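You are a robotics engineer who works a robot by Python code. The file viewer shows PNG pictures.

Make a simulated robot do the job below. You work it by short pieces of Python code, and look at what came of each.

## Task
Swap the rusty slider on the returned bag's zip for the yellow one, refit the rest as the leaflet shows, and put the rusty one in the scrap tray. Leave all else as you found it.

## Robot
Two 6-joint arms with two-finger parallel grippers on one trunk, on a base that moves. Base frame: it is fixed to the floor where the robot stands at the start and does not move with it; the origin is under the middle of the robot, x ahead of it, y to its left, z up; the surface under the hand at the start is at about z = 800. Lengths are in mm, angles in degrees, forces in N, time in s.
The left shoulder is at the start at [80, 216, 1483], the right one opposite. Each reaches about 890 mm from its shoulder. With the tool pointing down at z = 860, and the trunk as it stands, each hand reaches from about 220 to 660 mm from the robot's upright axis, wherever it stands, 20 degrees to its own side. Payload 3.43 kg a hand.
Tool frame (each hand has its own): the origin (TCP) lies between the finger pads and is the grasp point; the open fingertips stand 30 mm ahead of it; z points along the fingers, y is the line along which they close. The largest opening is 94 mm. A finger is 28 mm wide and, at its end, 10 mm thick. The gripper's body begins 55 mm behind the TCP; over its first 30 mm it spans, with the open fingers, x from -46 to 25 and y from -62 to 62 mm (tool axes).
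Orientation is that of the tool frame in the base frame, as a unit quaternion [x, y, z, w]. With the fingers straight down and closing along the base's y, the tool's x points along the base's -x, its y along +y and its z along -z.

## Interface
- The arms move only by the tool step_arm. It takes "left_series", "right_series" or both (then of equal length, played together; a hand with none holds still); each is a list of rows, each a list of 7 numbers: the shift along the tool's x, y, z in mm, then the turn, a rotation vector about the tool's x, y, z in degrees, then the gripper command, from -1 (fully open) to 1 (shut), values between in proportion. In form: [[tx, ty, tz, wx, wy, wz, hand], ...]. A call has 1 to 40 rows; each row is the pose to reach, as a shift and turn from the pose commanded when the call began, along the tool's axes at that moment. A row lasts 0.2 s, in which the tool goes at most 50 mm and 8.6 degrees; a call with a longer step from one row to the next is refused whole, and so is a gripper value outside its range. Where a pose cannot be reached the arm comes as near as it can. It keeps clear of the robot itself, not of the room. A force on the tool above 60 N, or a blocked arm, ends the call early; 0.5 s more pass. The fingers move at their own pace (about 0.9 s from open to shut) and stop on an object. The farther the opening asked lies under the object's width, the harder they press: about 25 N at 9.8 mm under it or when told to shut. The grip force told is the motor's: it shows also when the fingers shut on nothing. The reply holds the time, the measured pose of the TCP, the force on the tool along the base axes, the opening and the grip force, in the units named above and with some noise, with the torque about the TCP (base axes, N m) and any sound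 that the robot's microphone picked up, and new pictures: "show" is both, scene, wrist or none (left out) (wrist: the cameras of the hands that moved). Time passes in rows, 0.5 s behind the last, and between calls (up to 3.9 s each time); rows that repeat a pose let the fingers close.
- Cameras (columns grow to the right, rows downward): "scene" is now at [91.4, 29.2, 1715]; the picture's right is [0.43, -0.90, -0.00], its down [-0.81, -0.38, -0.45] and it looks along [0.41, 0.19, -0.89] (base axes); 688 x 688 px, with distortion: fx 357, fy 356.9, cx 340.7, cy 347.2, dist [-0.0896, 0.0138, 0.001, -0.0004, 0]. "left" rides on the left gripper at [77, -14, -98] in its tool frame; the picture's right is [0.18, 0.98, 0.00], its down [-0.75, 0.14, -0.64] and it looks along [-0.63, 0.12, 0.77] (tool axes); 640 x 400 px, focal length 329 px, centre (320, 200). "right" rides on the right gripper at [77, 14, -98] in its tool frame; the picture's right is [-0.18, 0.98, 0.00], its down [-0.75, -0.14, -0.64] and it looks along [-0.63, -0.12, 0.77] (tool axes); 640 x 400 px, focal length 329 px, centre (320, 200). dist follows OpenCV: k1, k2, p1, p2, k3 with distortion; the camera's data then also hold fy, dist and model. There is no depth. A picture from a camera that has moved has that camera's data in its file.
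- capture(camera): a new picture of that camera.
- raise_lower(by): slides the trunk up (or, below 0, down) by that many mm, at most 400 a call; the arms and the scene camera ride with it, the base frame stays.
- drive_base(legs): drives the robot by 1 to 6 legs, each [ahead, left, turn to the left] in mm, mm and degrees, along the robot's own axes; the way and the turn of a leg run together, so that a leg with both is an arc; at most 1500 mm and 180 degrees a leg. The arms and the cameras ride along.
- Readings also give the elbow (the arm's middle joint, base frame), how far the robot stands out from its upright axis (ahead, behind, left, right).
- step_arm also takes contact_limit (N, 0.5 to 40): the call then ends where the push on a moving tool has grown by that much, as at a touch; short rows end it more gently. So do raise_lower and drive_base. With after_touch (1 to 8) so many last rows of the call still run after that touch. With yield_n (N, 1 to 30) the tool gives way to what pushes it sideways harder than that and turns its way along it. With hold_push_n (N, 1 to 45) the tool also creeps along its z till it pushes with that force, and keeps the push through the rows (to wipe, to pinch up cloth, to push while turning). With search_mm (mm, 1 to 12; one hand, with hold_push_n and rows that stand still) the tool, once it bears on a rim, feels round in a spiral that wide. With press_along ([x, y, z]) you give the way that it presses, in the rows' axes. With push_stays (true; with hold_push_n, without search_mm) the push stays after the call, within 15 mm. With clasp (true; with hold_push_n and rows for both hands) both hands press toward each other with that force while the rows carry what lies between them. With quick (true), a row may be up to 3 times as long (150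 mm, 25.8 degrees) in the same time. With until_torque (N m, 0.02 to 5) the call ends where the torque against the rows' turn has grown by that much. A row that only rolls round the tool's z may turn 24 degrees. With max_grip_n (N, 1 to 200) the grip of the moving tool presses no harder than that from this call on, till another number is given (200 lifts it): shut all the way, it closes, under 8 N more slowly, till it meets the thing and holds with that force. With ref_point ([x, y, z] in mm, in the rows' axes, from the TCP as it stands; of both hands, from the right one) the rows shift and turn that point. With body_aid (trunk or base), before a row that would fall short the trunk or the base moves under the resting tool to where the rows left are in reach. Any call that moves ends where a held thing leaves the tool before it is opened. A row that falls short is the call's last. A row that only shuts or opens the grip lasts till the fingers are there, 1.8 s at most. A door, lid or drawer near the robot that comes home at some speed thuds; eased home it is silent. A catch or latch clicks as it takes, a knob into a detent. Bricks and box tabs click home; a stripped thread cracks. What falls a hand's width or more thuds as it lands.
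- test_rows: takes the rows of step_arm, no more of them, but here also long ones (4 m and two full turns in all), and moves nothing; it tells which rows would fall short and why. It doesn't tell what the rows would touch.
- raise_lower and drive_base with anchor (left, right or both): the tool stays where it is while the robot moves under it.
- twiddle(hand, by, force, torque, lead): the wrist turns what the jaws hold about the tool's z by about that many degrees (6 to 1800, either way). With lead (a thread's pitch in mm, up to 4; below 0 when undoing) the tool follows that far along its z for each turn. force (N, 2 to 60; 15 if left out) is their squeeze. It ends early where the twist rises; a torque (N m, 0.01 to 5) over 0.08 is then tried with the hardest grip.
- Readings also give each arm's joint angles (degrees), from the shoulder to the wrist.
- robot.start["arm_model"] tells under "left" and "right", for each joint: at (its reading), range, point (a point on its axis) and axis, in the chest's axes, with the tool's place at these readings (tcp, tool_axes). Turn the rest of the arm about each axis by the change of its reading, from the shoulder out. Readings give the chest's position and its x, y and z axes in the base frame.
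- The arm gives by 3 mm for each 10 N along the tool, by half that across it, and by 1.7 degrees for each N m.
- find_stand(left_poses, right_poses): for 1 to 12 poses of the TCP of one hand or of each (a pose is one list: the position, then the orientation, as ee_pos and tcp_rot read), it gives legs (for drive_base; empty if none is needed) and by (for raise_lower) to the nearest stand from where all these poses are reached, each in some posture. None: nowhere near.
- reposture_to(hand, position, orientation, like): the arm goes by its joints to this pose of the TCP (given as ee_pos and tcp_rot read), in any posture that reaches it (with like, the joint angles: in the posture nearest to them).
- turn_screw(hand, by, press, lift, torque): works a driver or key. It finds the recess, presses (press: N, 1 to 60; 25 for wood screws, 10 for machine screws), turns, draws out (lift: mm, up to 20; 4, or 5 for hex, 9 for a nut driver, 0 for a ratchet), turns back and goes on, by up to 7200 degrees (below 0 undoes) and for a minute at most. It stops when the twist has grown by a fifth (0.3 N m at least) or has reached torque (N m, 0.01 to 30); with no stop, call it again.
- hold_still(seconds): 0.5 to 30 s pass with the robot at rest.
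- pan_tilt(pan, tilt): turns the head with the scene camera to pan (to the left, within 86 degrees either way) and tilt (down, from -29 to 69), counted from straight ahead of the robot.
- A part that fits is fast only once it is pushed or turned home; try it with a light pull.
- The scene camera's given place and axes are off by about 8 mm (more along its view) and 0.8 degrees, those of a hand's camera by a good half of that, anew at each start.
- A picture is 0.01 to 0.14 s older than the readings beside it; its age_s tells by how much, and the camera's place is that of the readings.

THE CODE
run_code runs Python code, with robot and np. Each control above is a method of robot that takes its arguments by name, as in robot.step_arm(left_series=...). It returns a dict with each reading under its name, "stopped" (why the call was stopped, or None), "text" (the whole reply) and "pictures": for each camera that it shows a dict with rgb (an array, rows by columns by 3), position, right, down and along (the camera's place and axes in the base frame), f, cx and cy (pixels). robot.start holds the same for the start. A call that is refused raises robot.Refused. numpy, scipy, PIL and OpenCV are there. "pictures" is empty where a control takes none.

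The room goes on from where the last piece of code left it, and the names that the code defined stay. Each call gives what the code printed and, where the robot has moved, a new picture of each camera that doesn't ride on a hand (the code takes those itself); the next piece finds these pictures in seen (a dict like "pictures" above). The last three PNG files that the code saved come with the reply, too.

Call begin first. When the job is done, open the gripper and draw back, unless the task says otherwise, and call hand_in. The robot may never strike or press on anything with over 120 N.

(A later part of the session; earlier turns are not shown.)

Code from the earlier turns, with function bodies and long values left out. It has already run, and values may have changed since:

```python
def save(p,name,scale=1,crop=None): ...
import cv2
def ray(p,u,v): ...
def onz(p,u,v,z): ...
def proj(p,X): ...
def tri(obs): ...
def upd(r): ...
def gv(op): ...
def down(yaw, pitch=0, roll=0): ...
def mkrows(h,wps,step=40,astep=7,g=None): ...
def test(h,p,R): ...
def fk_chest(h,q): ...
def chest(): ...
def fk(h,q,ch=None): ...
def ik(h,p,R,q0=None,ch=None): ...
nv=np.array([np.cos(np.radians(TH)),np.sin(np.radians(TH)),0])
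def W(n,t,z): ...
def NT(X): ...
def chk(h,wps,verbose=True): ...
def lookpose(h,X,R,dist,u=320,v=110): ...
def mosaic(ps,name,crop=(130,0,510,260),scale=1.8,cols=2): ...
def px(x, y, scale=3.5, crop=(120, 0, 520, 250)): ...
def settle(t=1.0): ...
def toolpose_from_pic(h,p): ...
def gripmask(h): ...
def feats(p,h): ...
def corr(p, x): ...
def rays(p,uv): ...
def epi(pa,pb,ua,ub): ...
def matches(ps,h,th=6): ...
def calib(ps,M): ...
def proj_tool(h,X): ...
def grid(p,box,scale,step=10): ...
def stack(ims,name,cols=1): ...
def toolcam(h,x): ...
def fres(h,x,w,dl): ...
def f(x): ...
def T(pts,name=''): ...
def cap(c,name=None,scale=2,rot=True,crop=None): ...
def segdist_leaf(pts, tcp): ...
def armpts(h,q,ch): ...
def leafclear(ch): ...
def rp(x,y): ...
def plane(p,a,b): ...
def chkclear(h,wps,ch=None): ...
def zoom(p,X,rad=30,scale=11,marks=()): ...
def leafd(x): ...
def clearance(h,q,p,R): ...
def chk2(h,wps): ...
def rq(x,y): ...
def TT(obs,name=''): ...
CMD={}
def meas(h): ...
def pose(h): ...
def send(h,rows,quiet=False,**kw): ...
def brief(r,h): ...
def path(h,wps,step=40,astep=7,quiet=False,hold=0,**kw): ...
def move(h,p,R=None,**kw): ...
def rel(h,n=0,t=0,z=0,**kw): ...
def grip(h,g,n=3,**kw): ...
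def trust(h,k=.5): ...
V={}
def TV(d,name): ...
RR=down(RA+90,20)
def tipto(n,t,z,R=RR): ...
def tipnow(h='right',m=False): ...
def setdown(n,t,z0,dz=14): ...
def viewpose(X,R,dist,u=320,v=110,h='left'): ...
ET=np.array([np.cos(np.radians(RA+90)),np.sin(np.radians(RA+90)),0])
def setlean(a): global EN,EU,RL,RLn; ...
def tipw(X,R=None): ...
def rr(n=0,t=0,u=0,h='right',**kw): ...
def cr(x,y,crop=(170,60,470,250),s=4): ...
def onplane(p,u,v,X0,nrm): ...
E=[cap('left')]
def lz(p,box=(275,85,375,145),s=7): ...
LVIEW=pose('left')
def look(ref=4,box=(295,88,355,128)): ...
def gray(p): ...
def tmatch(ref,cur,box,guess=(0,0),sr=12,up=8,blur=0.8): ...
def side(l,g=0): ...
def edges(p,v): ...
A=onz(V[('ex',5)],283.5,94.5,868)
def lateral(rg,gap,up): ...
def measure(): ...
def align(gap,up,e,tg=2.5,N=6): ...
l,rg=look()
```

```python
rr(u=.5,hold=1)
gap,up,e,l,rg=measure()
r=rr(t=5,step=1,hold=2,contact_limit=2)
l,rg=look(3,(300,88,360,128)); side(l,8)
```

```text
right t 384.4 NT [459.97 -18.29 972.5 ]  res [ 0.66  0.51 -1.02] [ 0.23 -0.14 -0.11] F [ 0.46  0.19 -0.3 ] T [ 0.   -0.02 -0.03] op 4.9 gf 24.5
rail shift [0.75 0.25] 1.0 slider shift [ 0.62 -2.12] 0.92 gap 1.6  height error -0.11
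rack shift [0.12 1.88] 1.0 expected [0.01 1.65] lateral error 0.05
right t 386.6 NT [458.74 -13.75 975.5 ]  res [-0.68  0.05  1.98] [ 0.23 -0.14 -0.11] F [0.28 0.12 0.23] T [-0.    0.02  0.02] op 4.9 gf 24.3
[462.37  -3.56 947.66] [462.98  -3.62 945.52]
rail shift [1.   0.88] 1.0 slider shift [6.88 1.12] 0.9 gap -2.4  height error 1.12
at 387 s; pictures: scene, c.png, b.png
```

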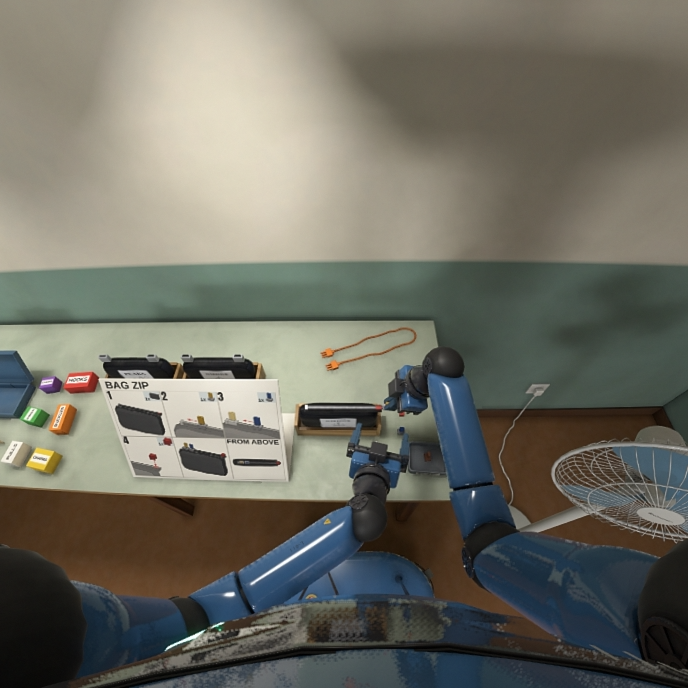

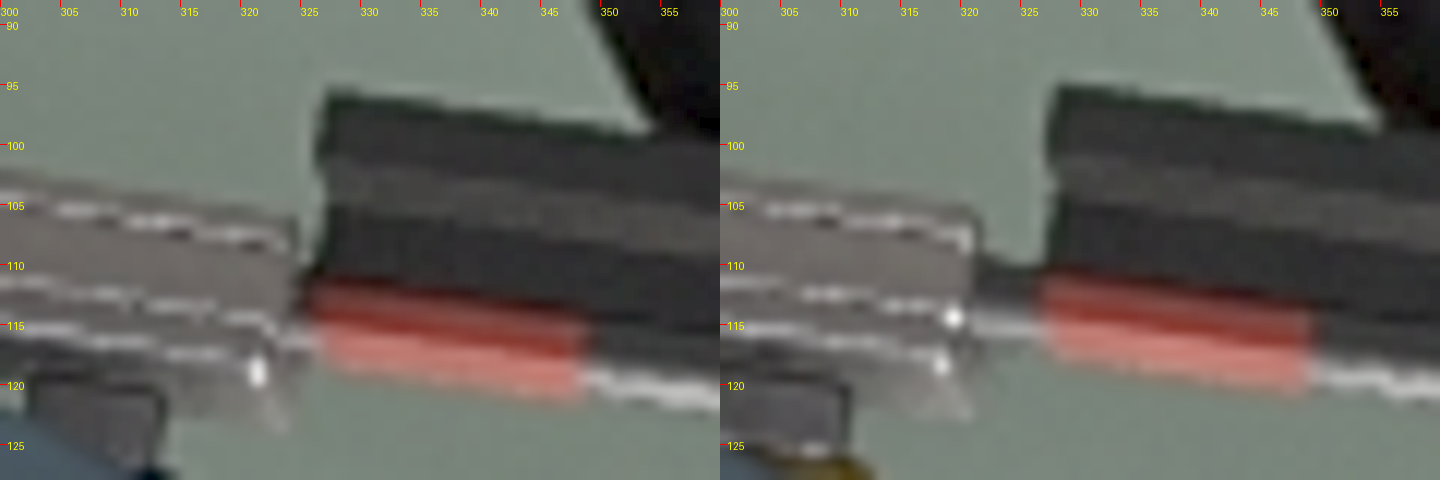

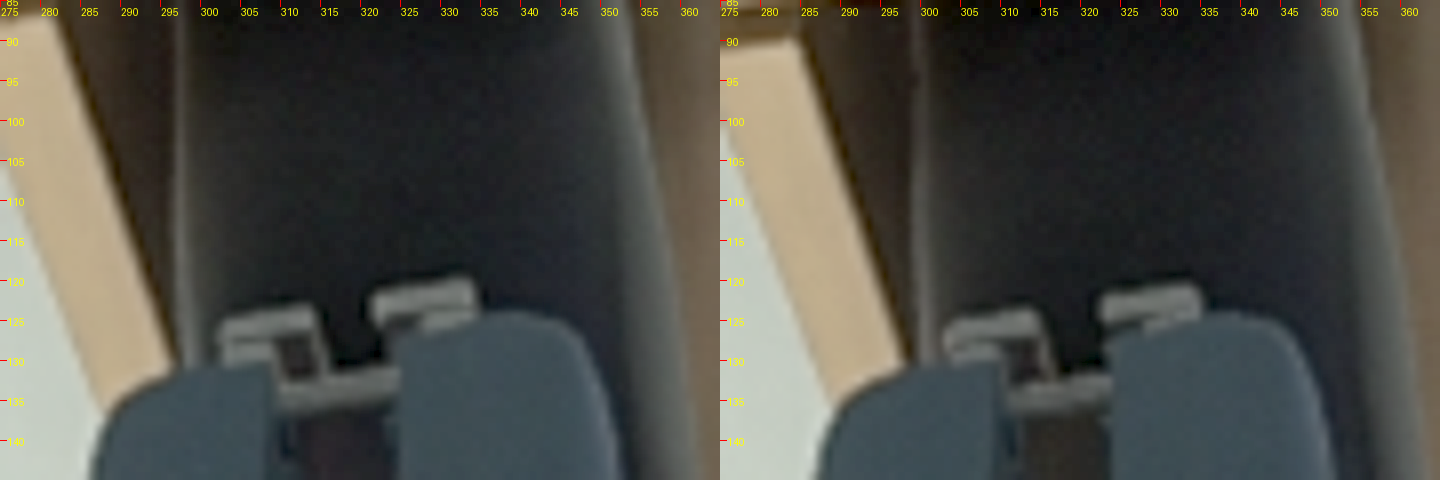

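```python
rr(u=-.8,t=1.5,hold=1)
r=rr(t=9,step=1,hold=2,contact_limit=2)
l,rg=look(2,(300,88,360,128))
```

```text
right t 387.8 NT [459.35 -12.57 973.8 ]  res [-0.2  -0.26  1.08] [ 0.23 -0.14 -0.11] F [-0.87 -0.6  -1.4 ] T [-0.    0.02  0.  ] op 4.9 gf 24.8
right t 388.8 NT [459.91 -12.4  973.9 ]  F [ 0.48 -0.53  1.1 ] T [0.04 0.01 0.03] op 4.9 gf 24.4
  > stopped in row 2 (right hand): the force on the tool changed by as much as was asked; the commanded pose now lies on the row's line, as far along as the tool got
[463.55  -2.26 945.78] [463.55  -2.26 945.78]
at 389 s; pictures: scene, c.png, b.png
```

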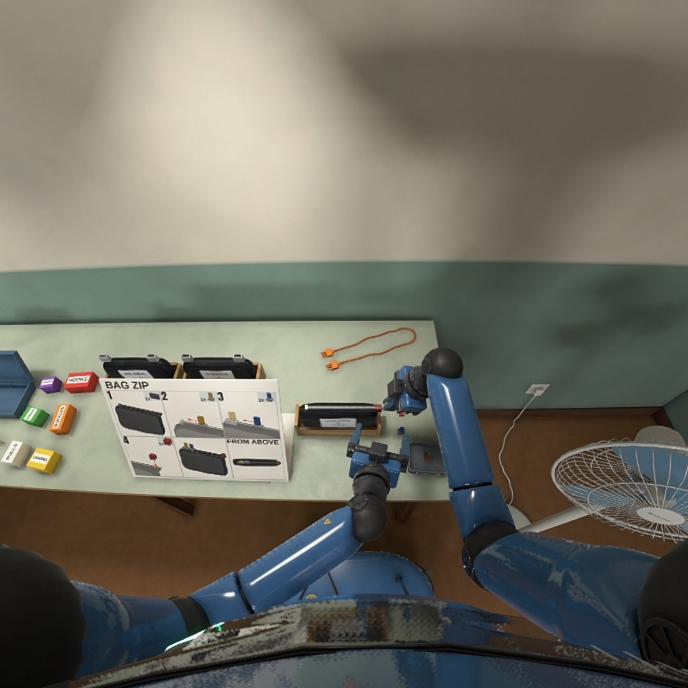

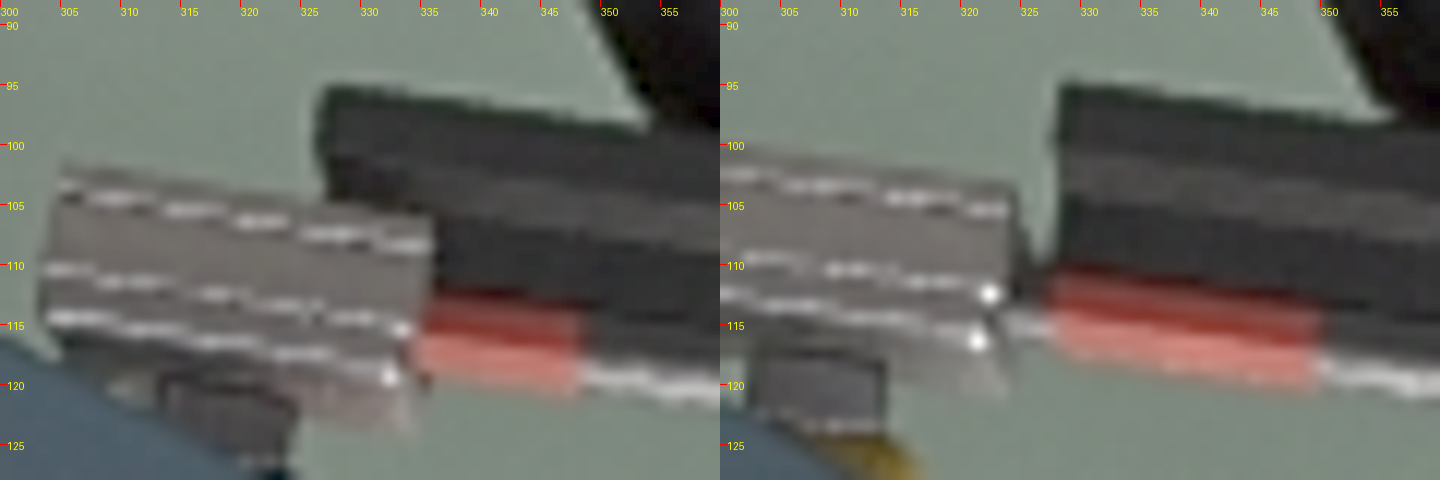

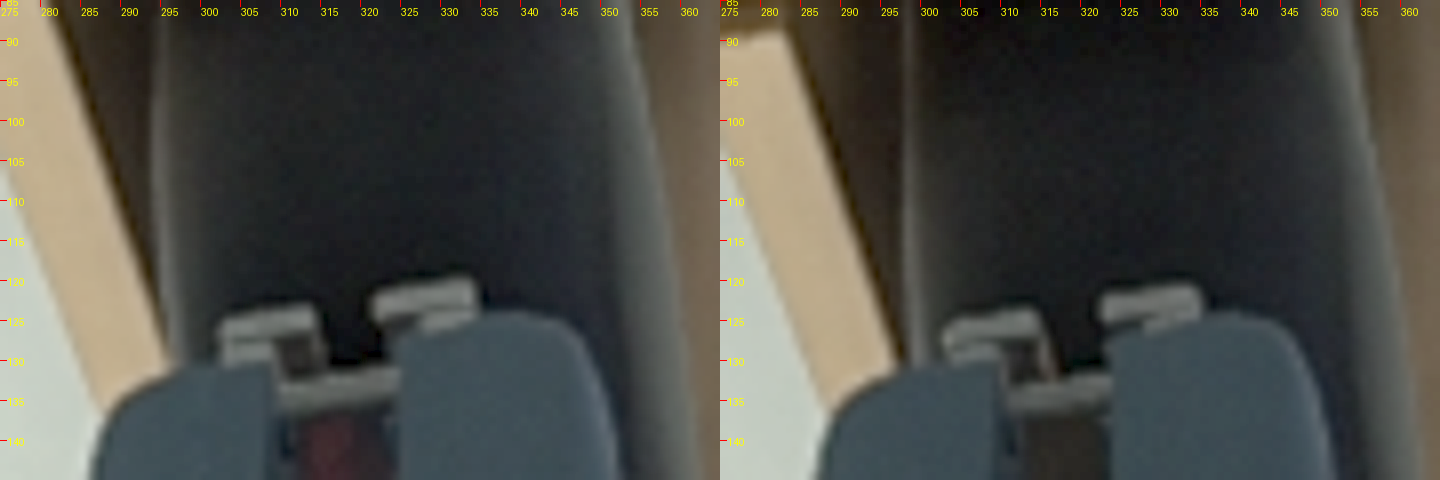

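```python
p,R=meas('right'); CMD['right']=(p,R)
rr(u=.6,hold=2)
r=rr(t=8,step=1,hold=2,contact_limit=3)
l,rg=look(2,(300,88,360,128))
```

```text
right t 390.1 NT [459.84 -12.69 973.8 ]  res [ 0.05 -0.1  -0.5 ] [0.11 0.23 0.05] F [0.03 0.18 1.19] T [ 0.03 -0.05  0.01] op 4.9 gf 24.4
right t 391.9 NT [459.29  -9.15 973.6 ]  F [ 0.19 -0.87  0.9 ] T [0.06 0.03 0.  ] op 4.9 gf 24.3
  > stopped in row 6 (right hand): the force on the tool changed by as much as was asked; the commanded pose now lies on the row's line, as far along as the tool got
[462.75   1.28 945.69] [462.75   1.28 945.69]
at 393 s; pictures: scene, c.png, b.png
```

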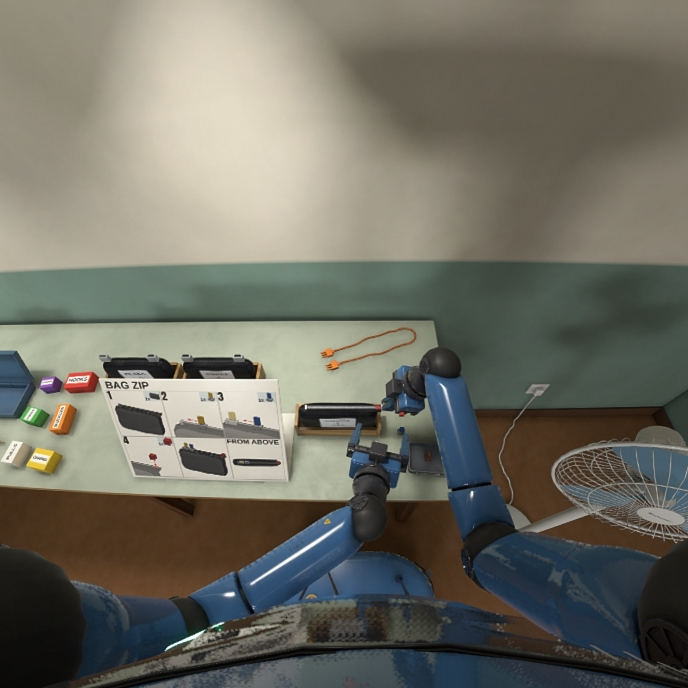

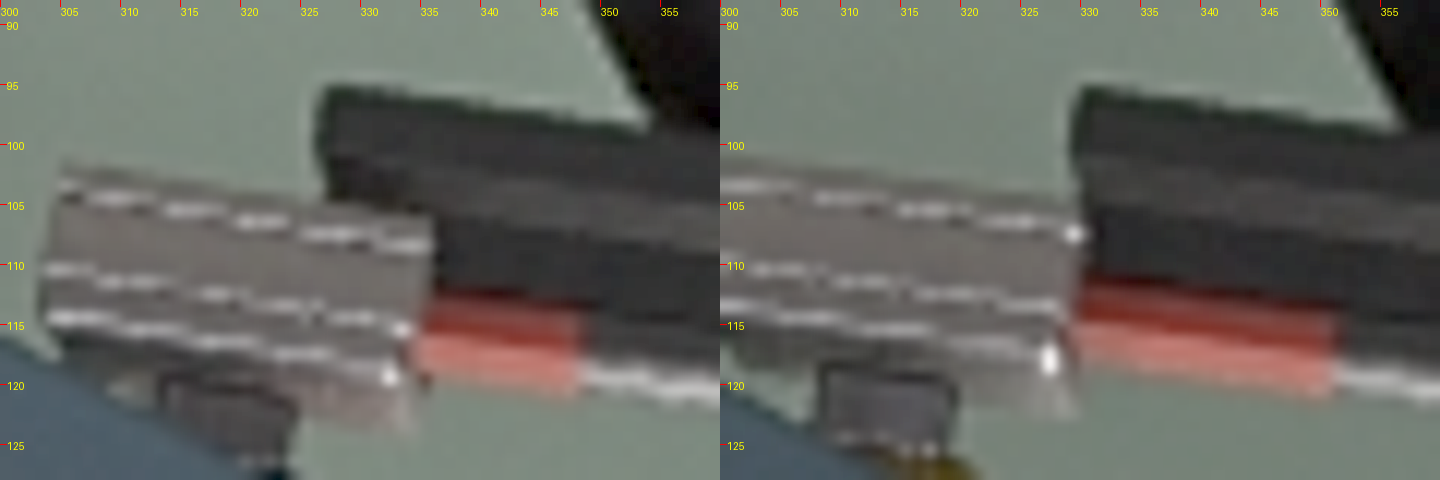

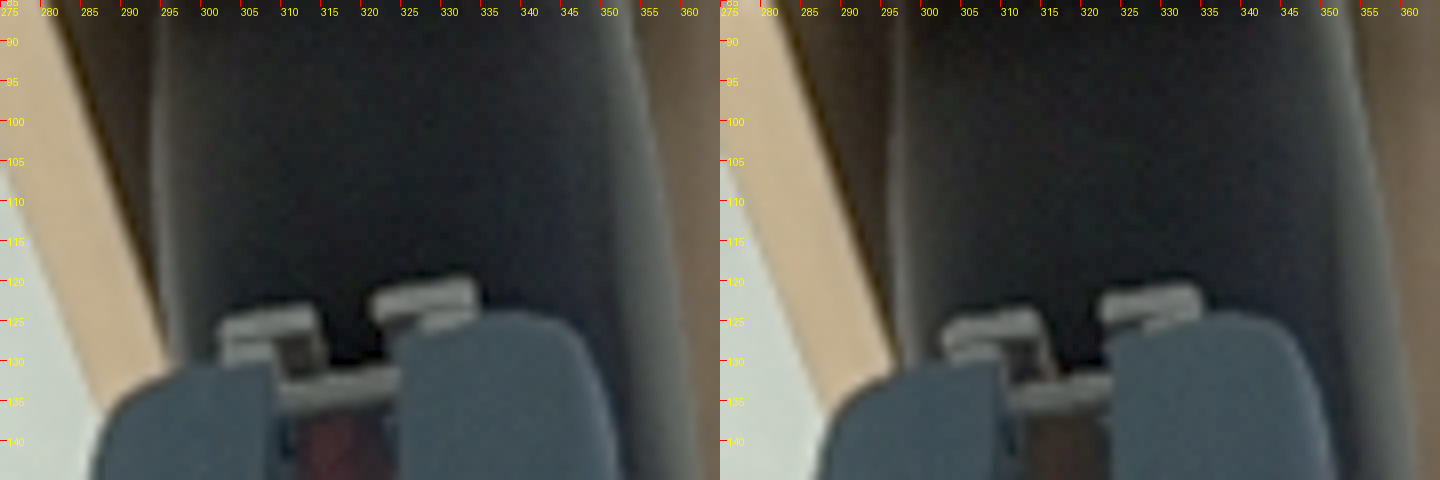

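```python
CMD['right']=meas('right')
rr(t=-1.5,u=.7,hold=3)
brief(settle(.7),'right')
r=rr(t=7,step=.7,hold=2,contact_limit=3)
l,rg=look(2,(300,88,360,128))
```

```text
right t 393.4 NT [458.29  -9.82 974.2 ]  res [-0.78  0.8  -0.1 ] [0. 0. 0.] F [-0.42  0.58  0.42] T [-0.    0.02  0.01] op 4.9 gf 24.4
right t 394.1 NT [458.29  -9.82 974.2 ]  res [-0.78  0.8  -0.1 ] [0. 0. 0.] F [0.19 0.62 0.79] T [0.03 0.01 0.  ] op 4.9 gf 24.9
right t 396.7 NT [458.82  -4.9  975.  ]  res [-0.41 -1.28  0.7 ] [-0.1  -0.05 -0.11] F [-0.18 -0.42  0.69] T [ 0.    0.01 -0.01] op 4.9 gf 25.2
[462.42   5.45 947.07] [462.79   6.78 946.38]
at 397 s; pictures: scene, c.png, b.png
```

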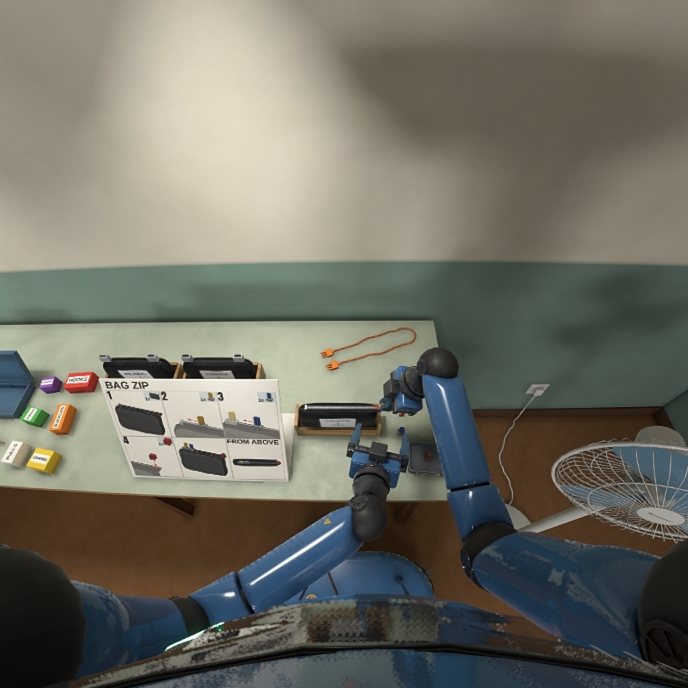

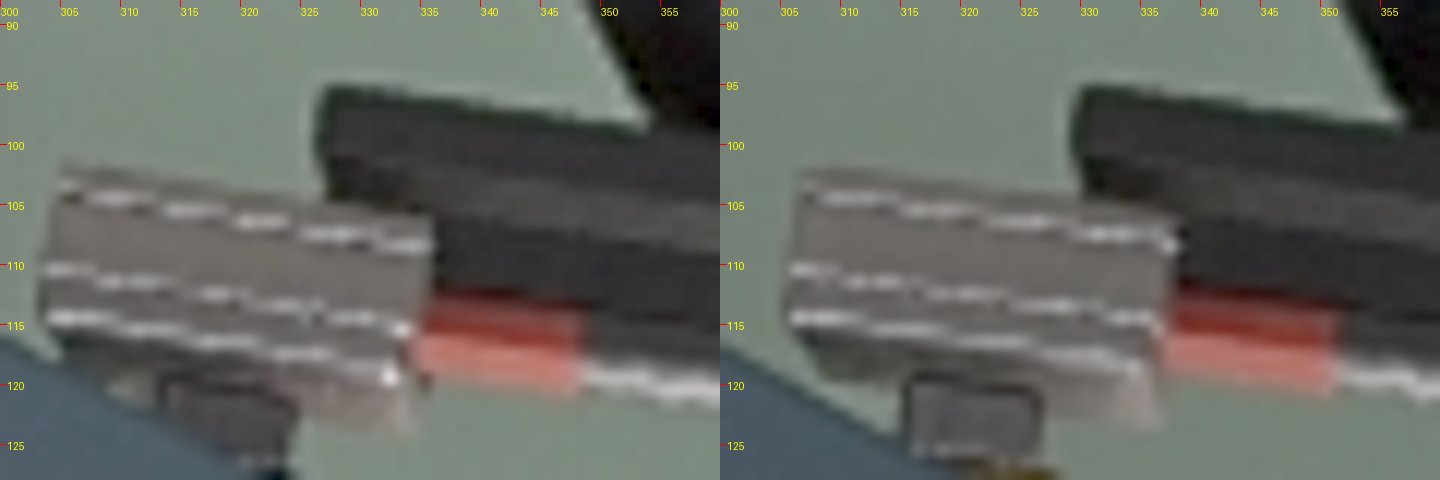

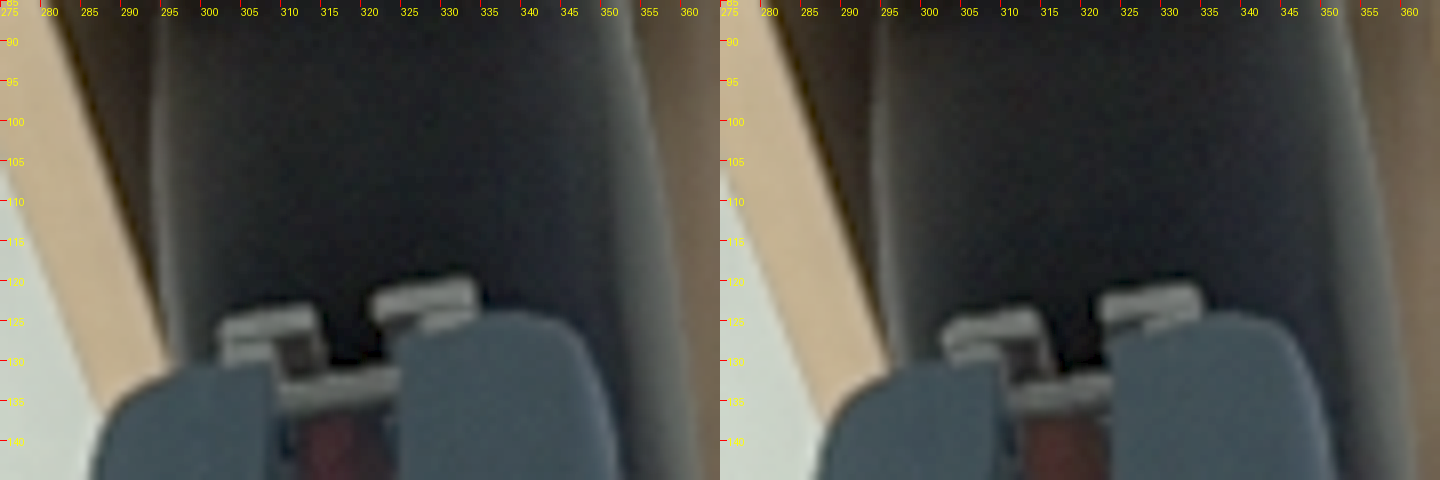

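```python
def slide(dt,step=2,lim=3.5):
    r=rr(t=dt,step=step,hold=3,contact_limit=lim)
    if r['stopped']: return False
    F=np.array(r.get('right_mean force',r['right_force'])); fu=F@EU
    if abs(fu)>.7: rr(u=float(np.clip(.6*fu,-.8,.8)),quiet=True)
    return True
for dt,st in [(12,1.5),(14,2),(30,3),(30,3),(30,3),(30,3),(18,3)]:
    if not slide(dt,st): break
settle(.5); print(tipnow(m=True))
move('left',LVIEW[0]+W(-10,100,5),None,step=20,hold=2); settle(.7)
L23=cap('left','left.png'); stack([zoom(L23,W(466,180,945),45,10)],'c.png')
```

```text
right t 399.8 NT [459.7    8.39 975.2 ]  res [0.21 0.01 0.9 ] [-0.1  -0.05 -0.11] F [0.08 0.32 0.2 ] T [0.02 0.01 0.02] op 4.9 gf 24.3
right t 402.0 NT [461.78  22.3  974.4 ]  res [ 1.98 -0.07  0.1 ] [0. 0. 0.] F [-0.09 -0.51  0.78] T [0.03 0.01 0.  ] op 4.9 gf 24.3
right t 405.3 NT [460.87  52.14 975.2 ]  res [ 0.48 -0.23  0.44] [-0.1  -0.05 -0.11] F [ 0.14  0.2  -0.85] T [-0.03  0.05  0.01] op 4.9 gf 24.1
right t 407.9 NT [462.08  67.92 973.9 ]  F [0.32 0.02 1.1 ] T [ 0.04 -0.    0.01] op 4.9 gf 25.0
  > stopped in row 7 (right hand): the force on the tool changed by as much as was asked; the commanded pose now lies on the row's line, as far along as the tool got
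[465.5   78.15 945.99]
left t 410.2 NT [352.11 126.59 989.7 ]  res [0.28 0.38 1.04] [0.38 0.27 0.05] F [ 0.09  0.35 -0.28] T [ 0.01 -0.01  0.  ] op 93.8 gf 0.0
at 411 s; pictures: scene, left.png, c.png
```

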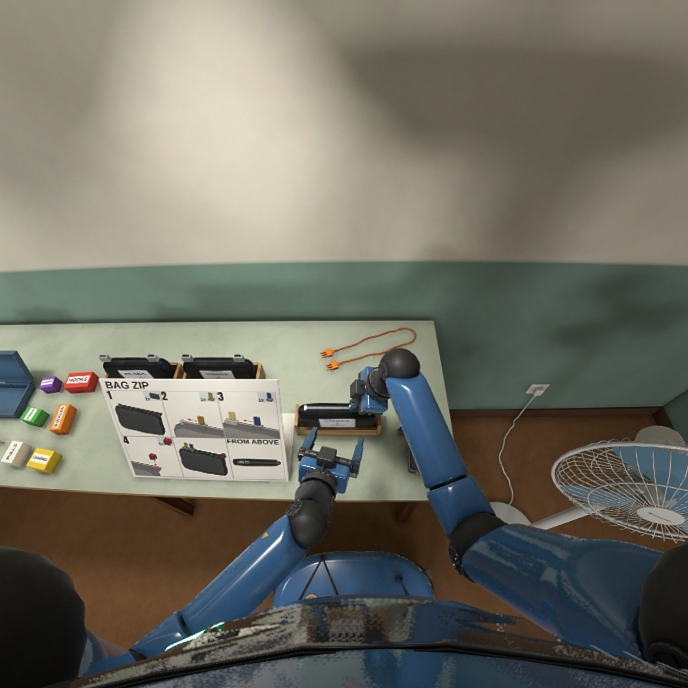

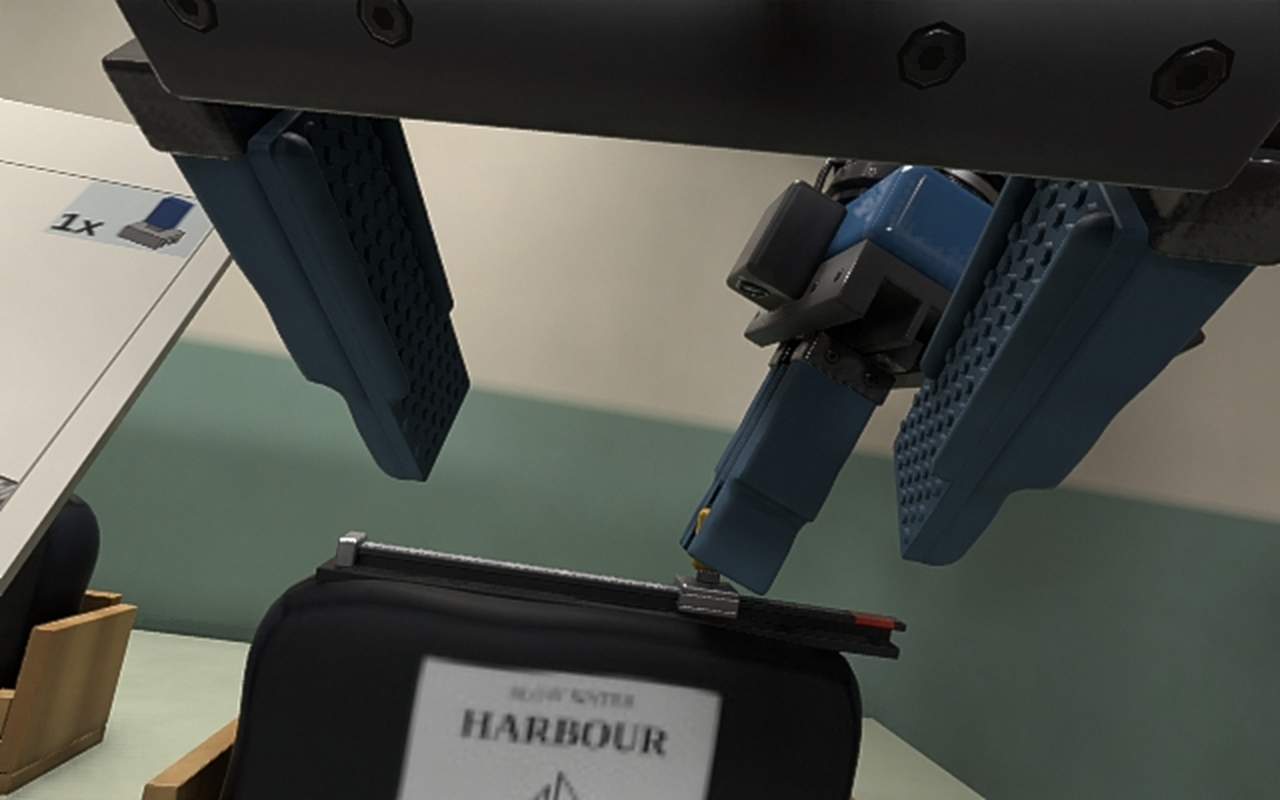

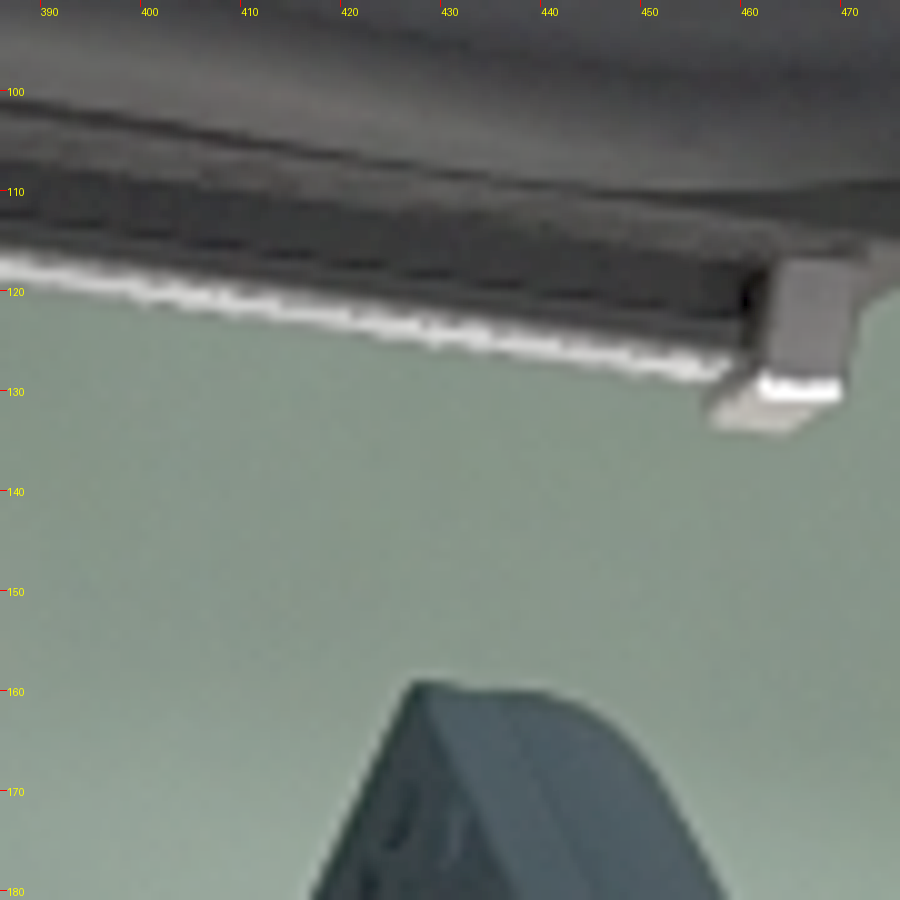

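```python
def onn(p,u,v,n): return NT(onplane(p,u,v,W(n,0,0),nv))
print('stop near face',onn(L23,461.8,128.5,461),'slider nose',onn(L23,*rp(680,588),457.5))
CMD['right']=meas('right'); rr(u=.9,quiet=True)
assert chk2('right',[(pose('right')[0]+105*ET,RLn)])
for dt in (32,32,28):
    r=rr(t=dt,step=3,hold=3,contact_limit=6)
    if r['stopped']: break
settle(.7); print(tipnow(m=True))
L24=cap('left','left.png'); stack([grid(L24,(400,95,490,155),12,5)],'c.png')
```

```text
stop near face [461.   196.51 937.63] slider nose [457.5   91.47 937.85]
right ik 0 qend [-30.11  16.07   0.    80.57  13.75 -80.62 -60.18] leaf clearance arm/hand [111  36] at [4 4] of 5
right t 414.5 NT [462.43  98.26 974.2 ]  res [ 2.92 -1.42 -0.39] [0.02 0.16 0.03] F [ 0.   -0.27  0.41] T [-0.04 -0.01 -0.02] op 4.9 gf 24.7
right t 417.5 NT [462.62 129.99 975.1 ]  res [ 2.41 -1.69  0.51] [0.02 0.16 0.03] F [-0.75 -1.17  3.3 ] T [ 0.02 -0.    0.  ] op 4.9 gf 24.6
right t 420.3 NT [461.44 159.17 975.  ]  res [ 0.62 -0.5   0.41] [-0.07  0.09  0.01] F [-0.59 -0.25  0.83] T [-0.01 -0.03  0.01] op 4.9 gf 24.3
[465.09 169.47 947.06]
at 421 s; pictures: scene, left.png, c.png
```

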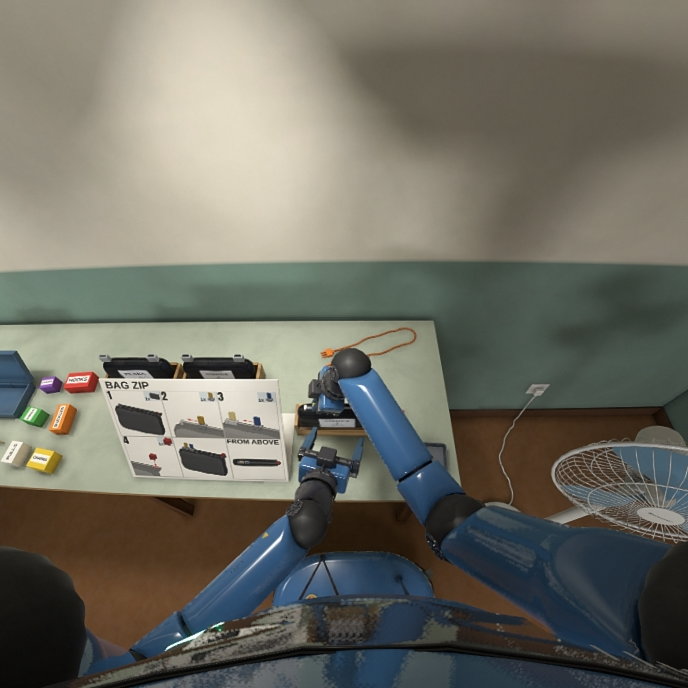

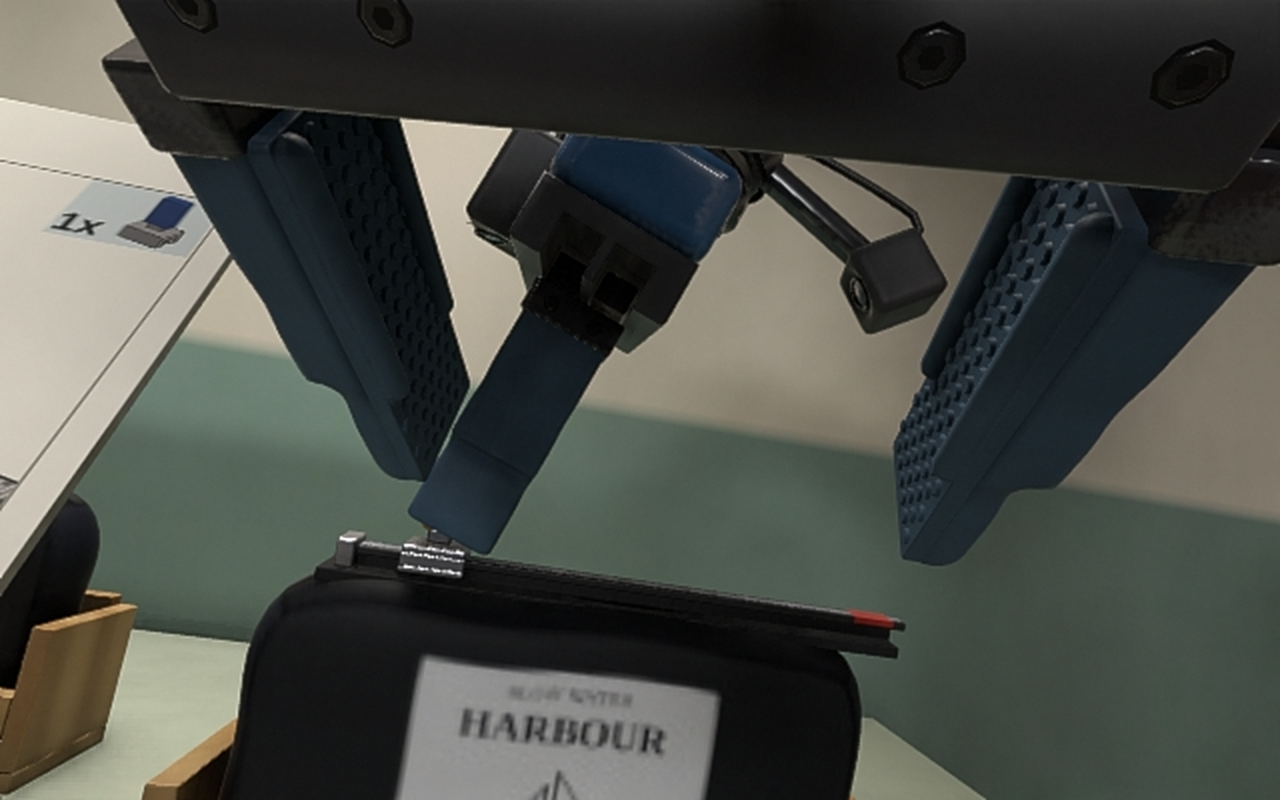

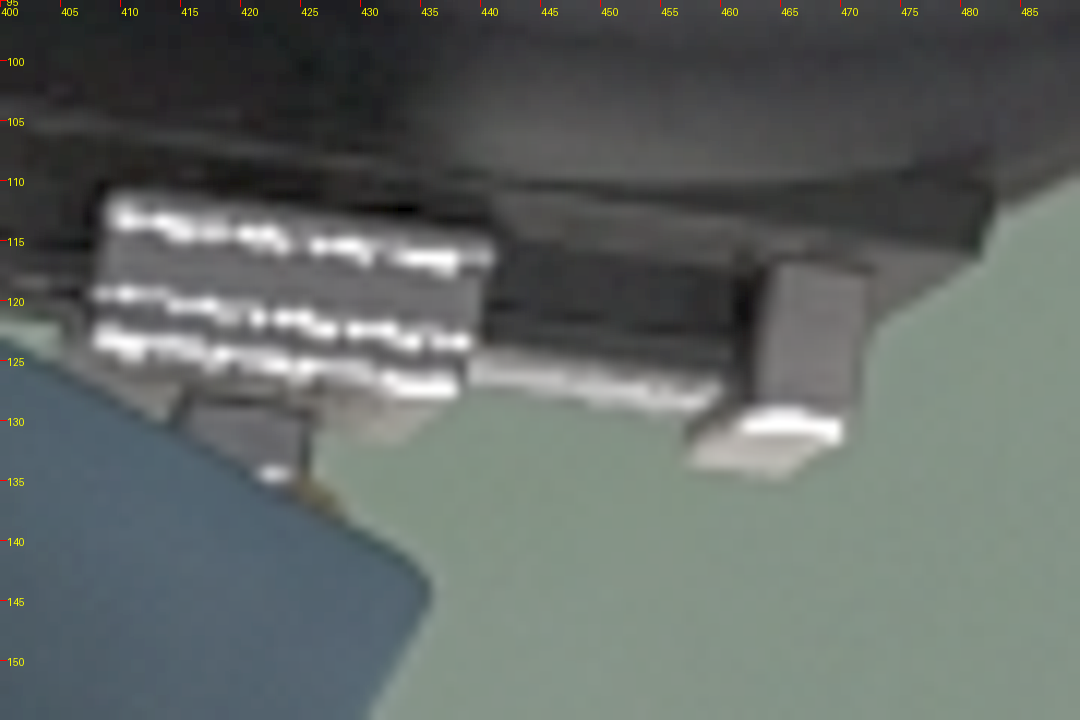

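```python
assert chk2('right',[(pose('right')[0]+15*ET,RLn)])
r=rr(t=13.5,u=.4,n=.5,step=1.5,hold=3,contact_limit=4)
settle(.7); print(tipnow(m=True))
L24=cap('left'); stack([grid(L24,(400,95,490,155),12,5)],'c.png')
```

```text
right ik 0 qend [-30.32  16.31   0.    80.2   13.69 -80.44 -60.  ] leaf clearance arm/hand [109  34] at [0 0] of 1
right t 423.8 NT [464.25 172.69 975.  ]  res [ 2.68 -0.46 -0.05] [-0.07  0.09  0.01] F [ 0.35 -0.76  0.55] T [-0.02  0.04  0.02] op 4.9 gf 24.7
[467.79 183.02 947.06]
at 425 s; pictures: scene, c.png
```

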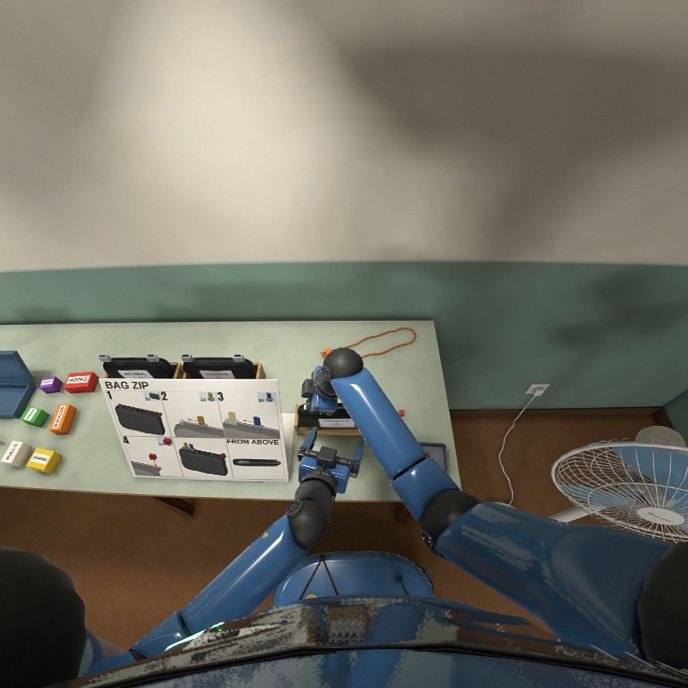

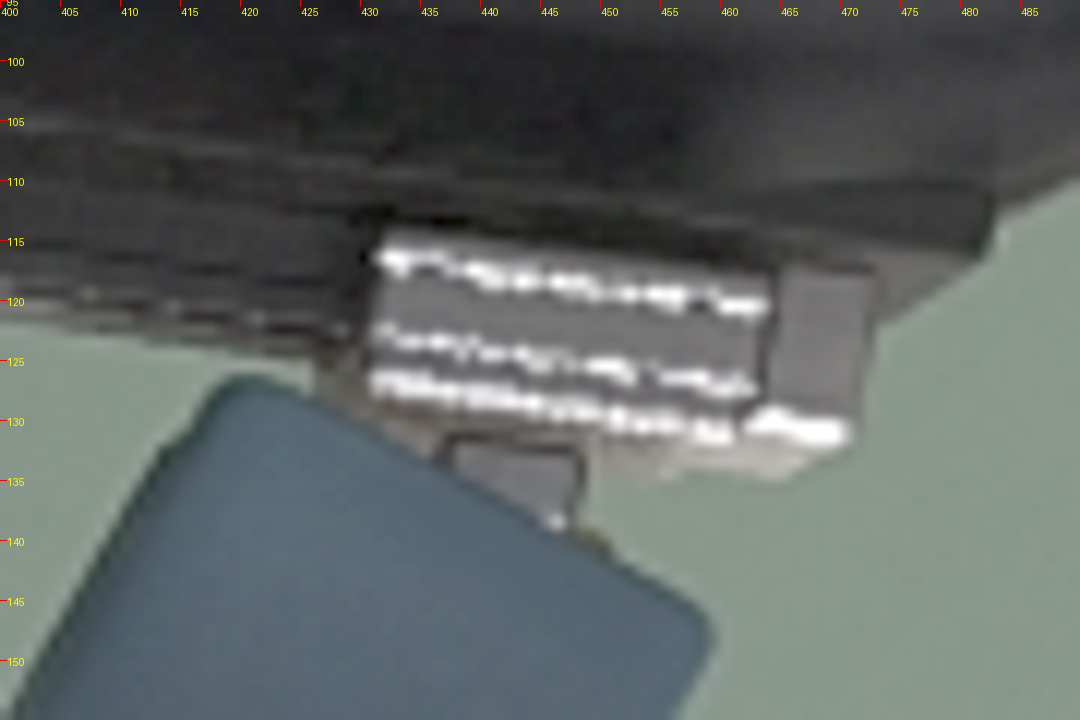

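```python
YEND=tipnow(m=True)
grip('right',gv(26),4)
rr(u=38,t=-6,step=8,hold=1); settle(.5)
L25=cap('left','left.png')
CMD['right']=(pose('right')[0]+W(1.3,-.5,0),pose('right')[1])
wr=[(tipto(460,-40,985),RLn),(tipto(455,-55,940),RR),(tipto(454,-55,858),RR)]
assert chk2('right',wr); tx=robot.test_rows(right_series=mkrows('right',wr,20,6))['text']; print(tx); assert 'every' in tx
path('right',wr,step=20,astep=4,hold=2); brief(settle(.7),'right')
V[31]=cap('right','a.png',scale=4,crop=(170,40,470,230))
```

```text
right t 426.1 NT [463.52 173.91 974.4 ]  res [ 1.95  0.75 -0.65] [-0.07  0.09  0.01] F [ 0.21 -0.08  0.28] T [0.01 0.03 0.02] op 26.3 gf 0.0
right t 427.6 NT [ 458.88  169.   1012.1 ]  res [ 1.94  1.74 -0.68] [-0.07  0.09  0.01] F [ 0.24 -0.68 -0.1 ] T [ 0.   -0.02 -0.02] op 26.3 gf 0.2
right ik 0 qend [  1.35   9.97   0.    73.17  20.13 -83.6  -92.45] leaf clearance arm/hand [158  66] at [0 0] of 15
every row is in reach
right t 432.4 NT [454.91 -63.95 885.4 ]  res [ 1.14  1.31 -0.79] [-0.17  0.05 -0.01] F [ 0.27  0.18 -0.42] T [ 0.01  0.01 -0.01] op 26.3 gf 0.0
right t 433.1 NT [454.69 -64.   885.5 ]  res [ 0.92  1.26 -0.69] [-0.34 -0.1   0.06] F [-0.02  0.27  0.03] T [-0.05 -0.01  0.02] op 26.3 gf 0.1
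at 433 s; pictures: scene, left.png, a.png
```

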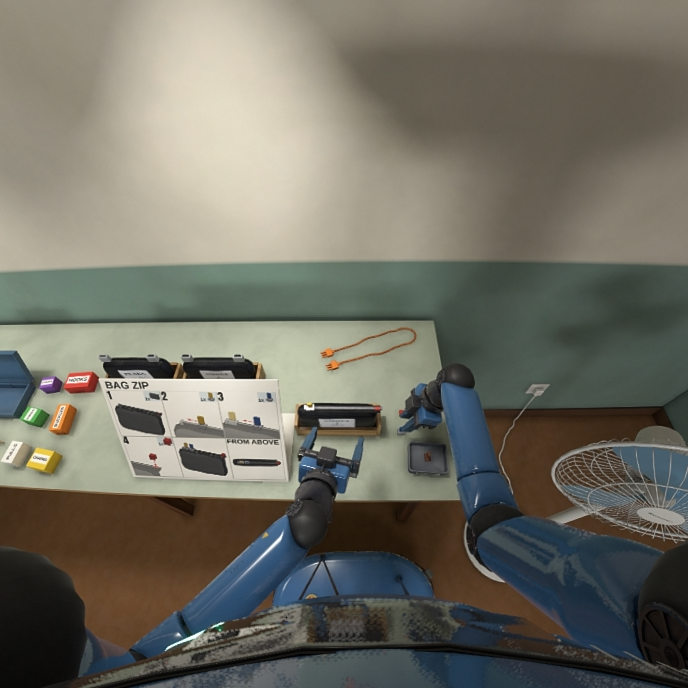

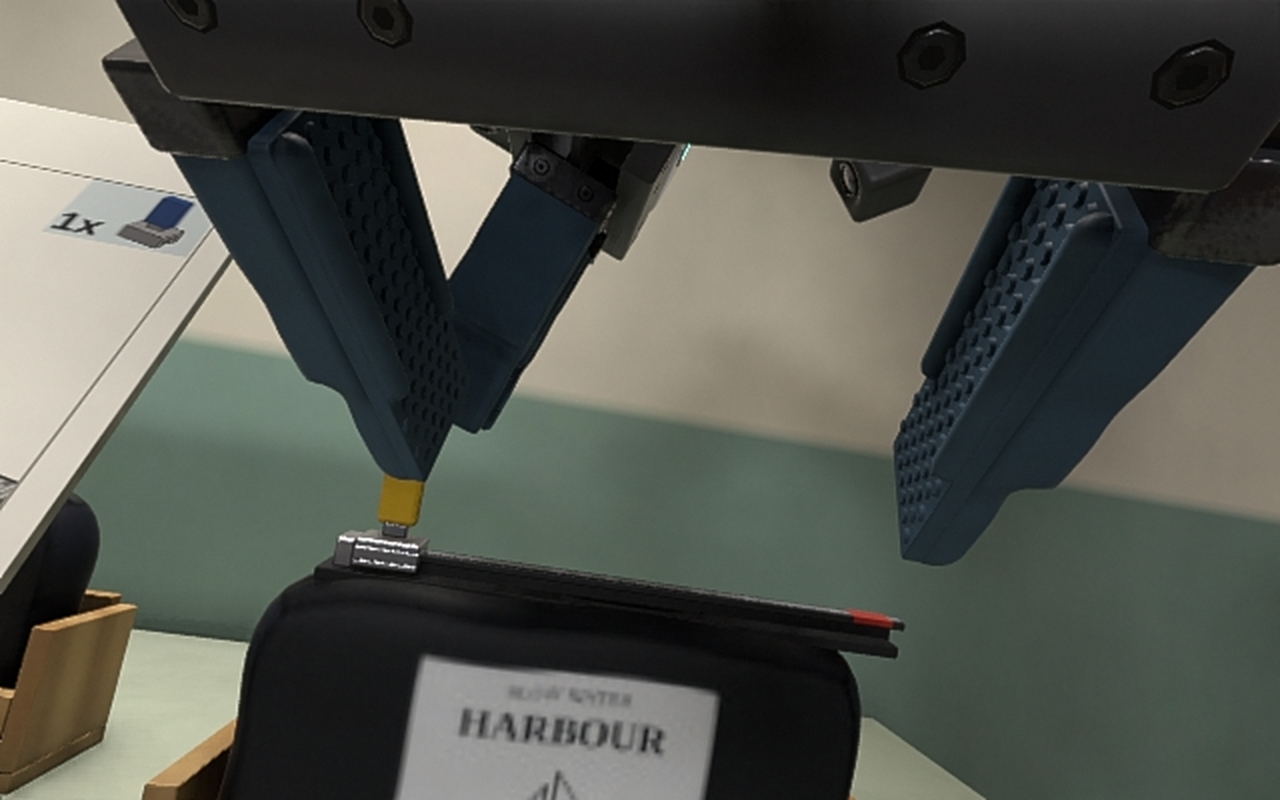

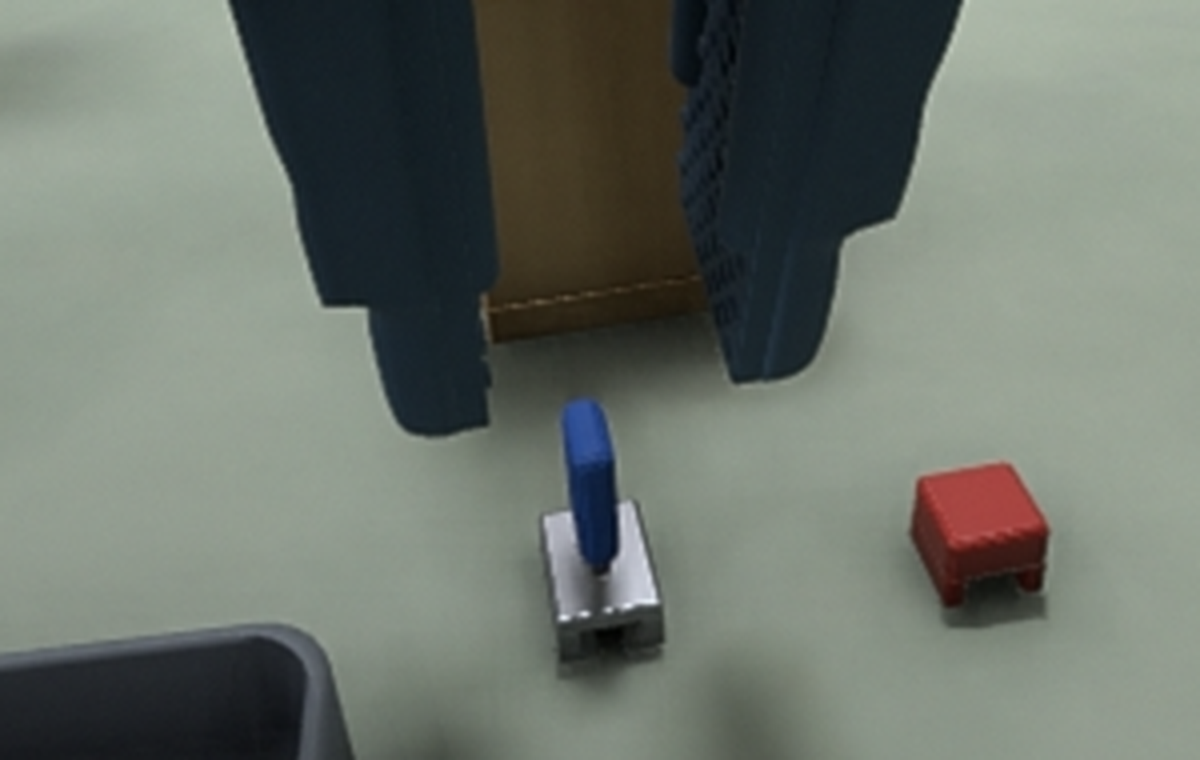

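```python
trust('right',.6)
move('right',tipto(453.6,-52,838),RR,step=10,hold=1)
r=move('right',tipto(453.6,-51.3,813.3),RR,step=4,hold=2,contact_limit=3); settle(.7); print(tipnow(m=True))
V[32]=cap('right')
print(tmatch(V[20],V[32],(300,122,342,200),sr=12))
stack([grid(V[20],(285,105,355,205),9,5),grid(V[32],(285,105,355,205),9,5)],'c.png',2)
```

```text
right t 433.9 NT [452.44 -61.88 865.6 ]  res [-0.93  0.38 -0.59] [-0.14  0.19  0.11] F [-0.29  0.49  0.  ] T [-0.03 -0.    0.02] op 26.3 gf 0.1
right t 435.9 NT [452.98 -60.98 843.2 ]  res [-0.4   0.58  1.71] [-0.16  0.03  0.08] F [ 0.24  0.23 -0.33] T [-0.04 -0.01  0.03] op 26.3 gf 0.1
[452.98 -50.97 814.94]
(array([-0.38, -0.5 ]), 0.99)
at 437 s; pictures: scene, c.png
```

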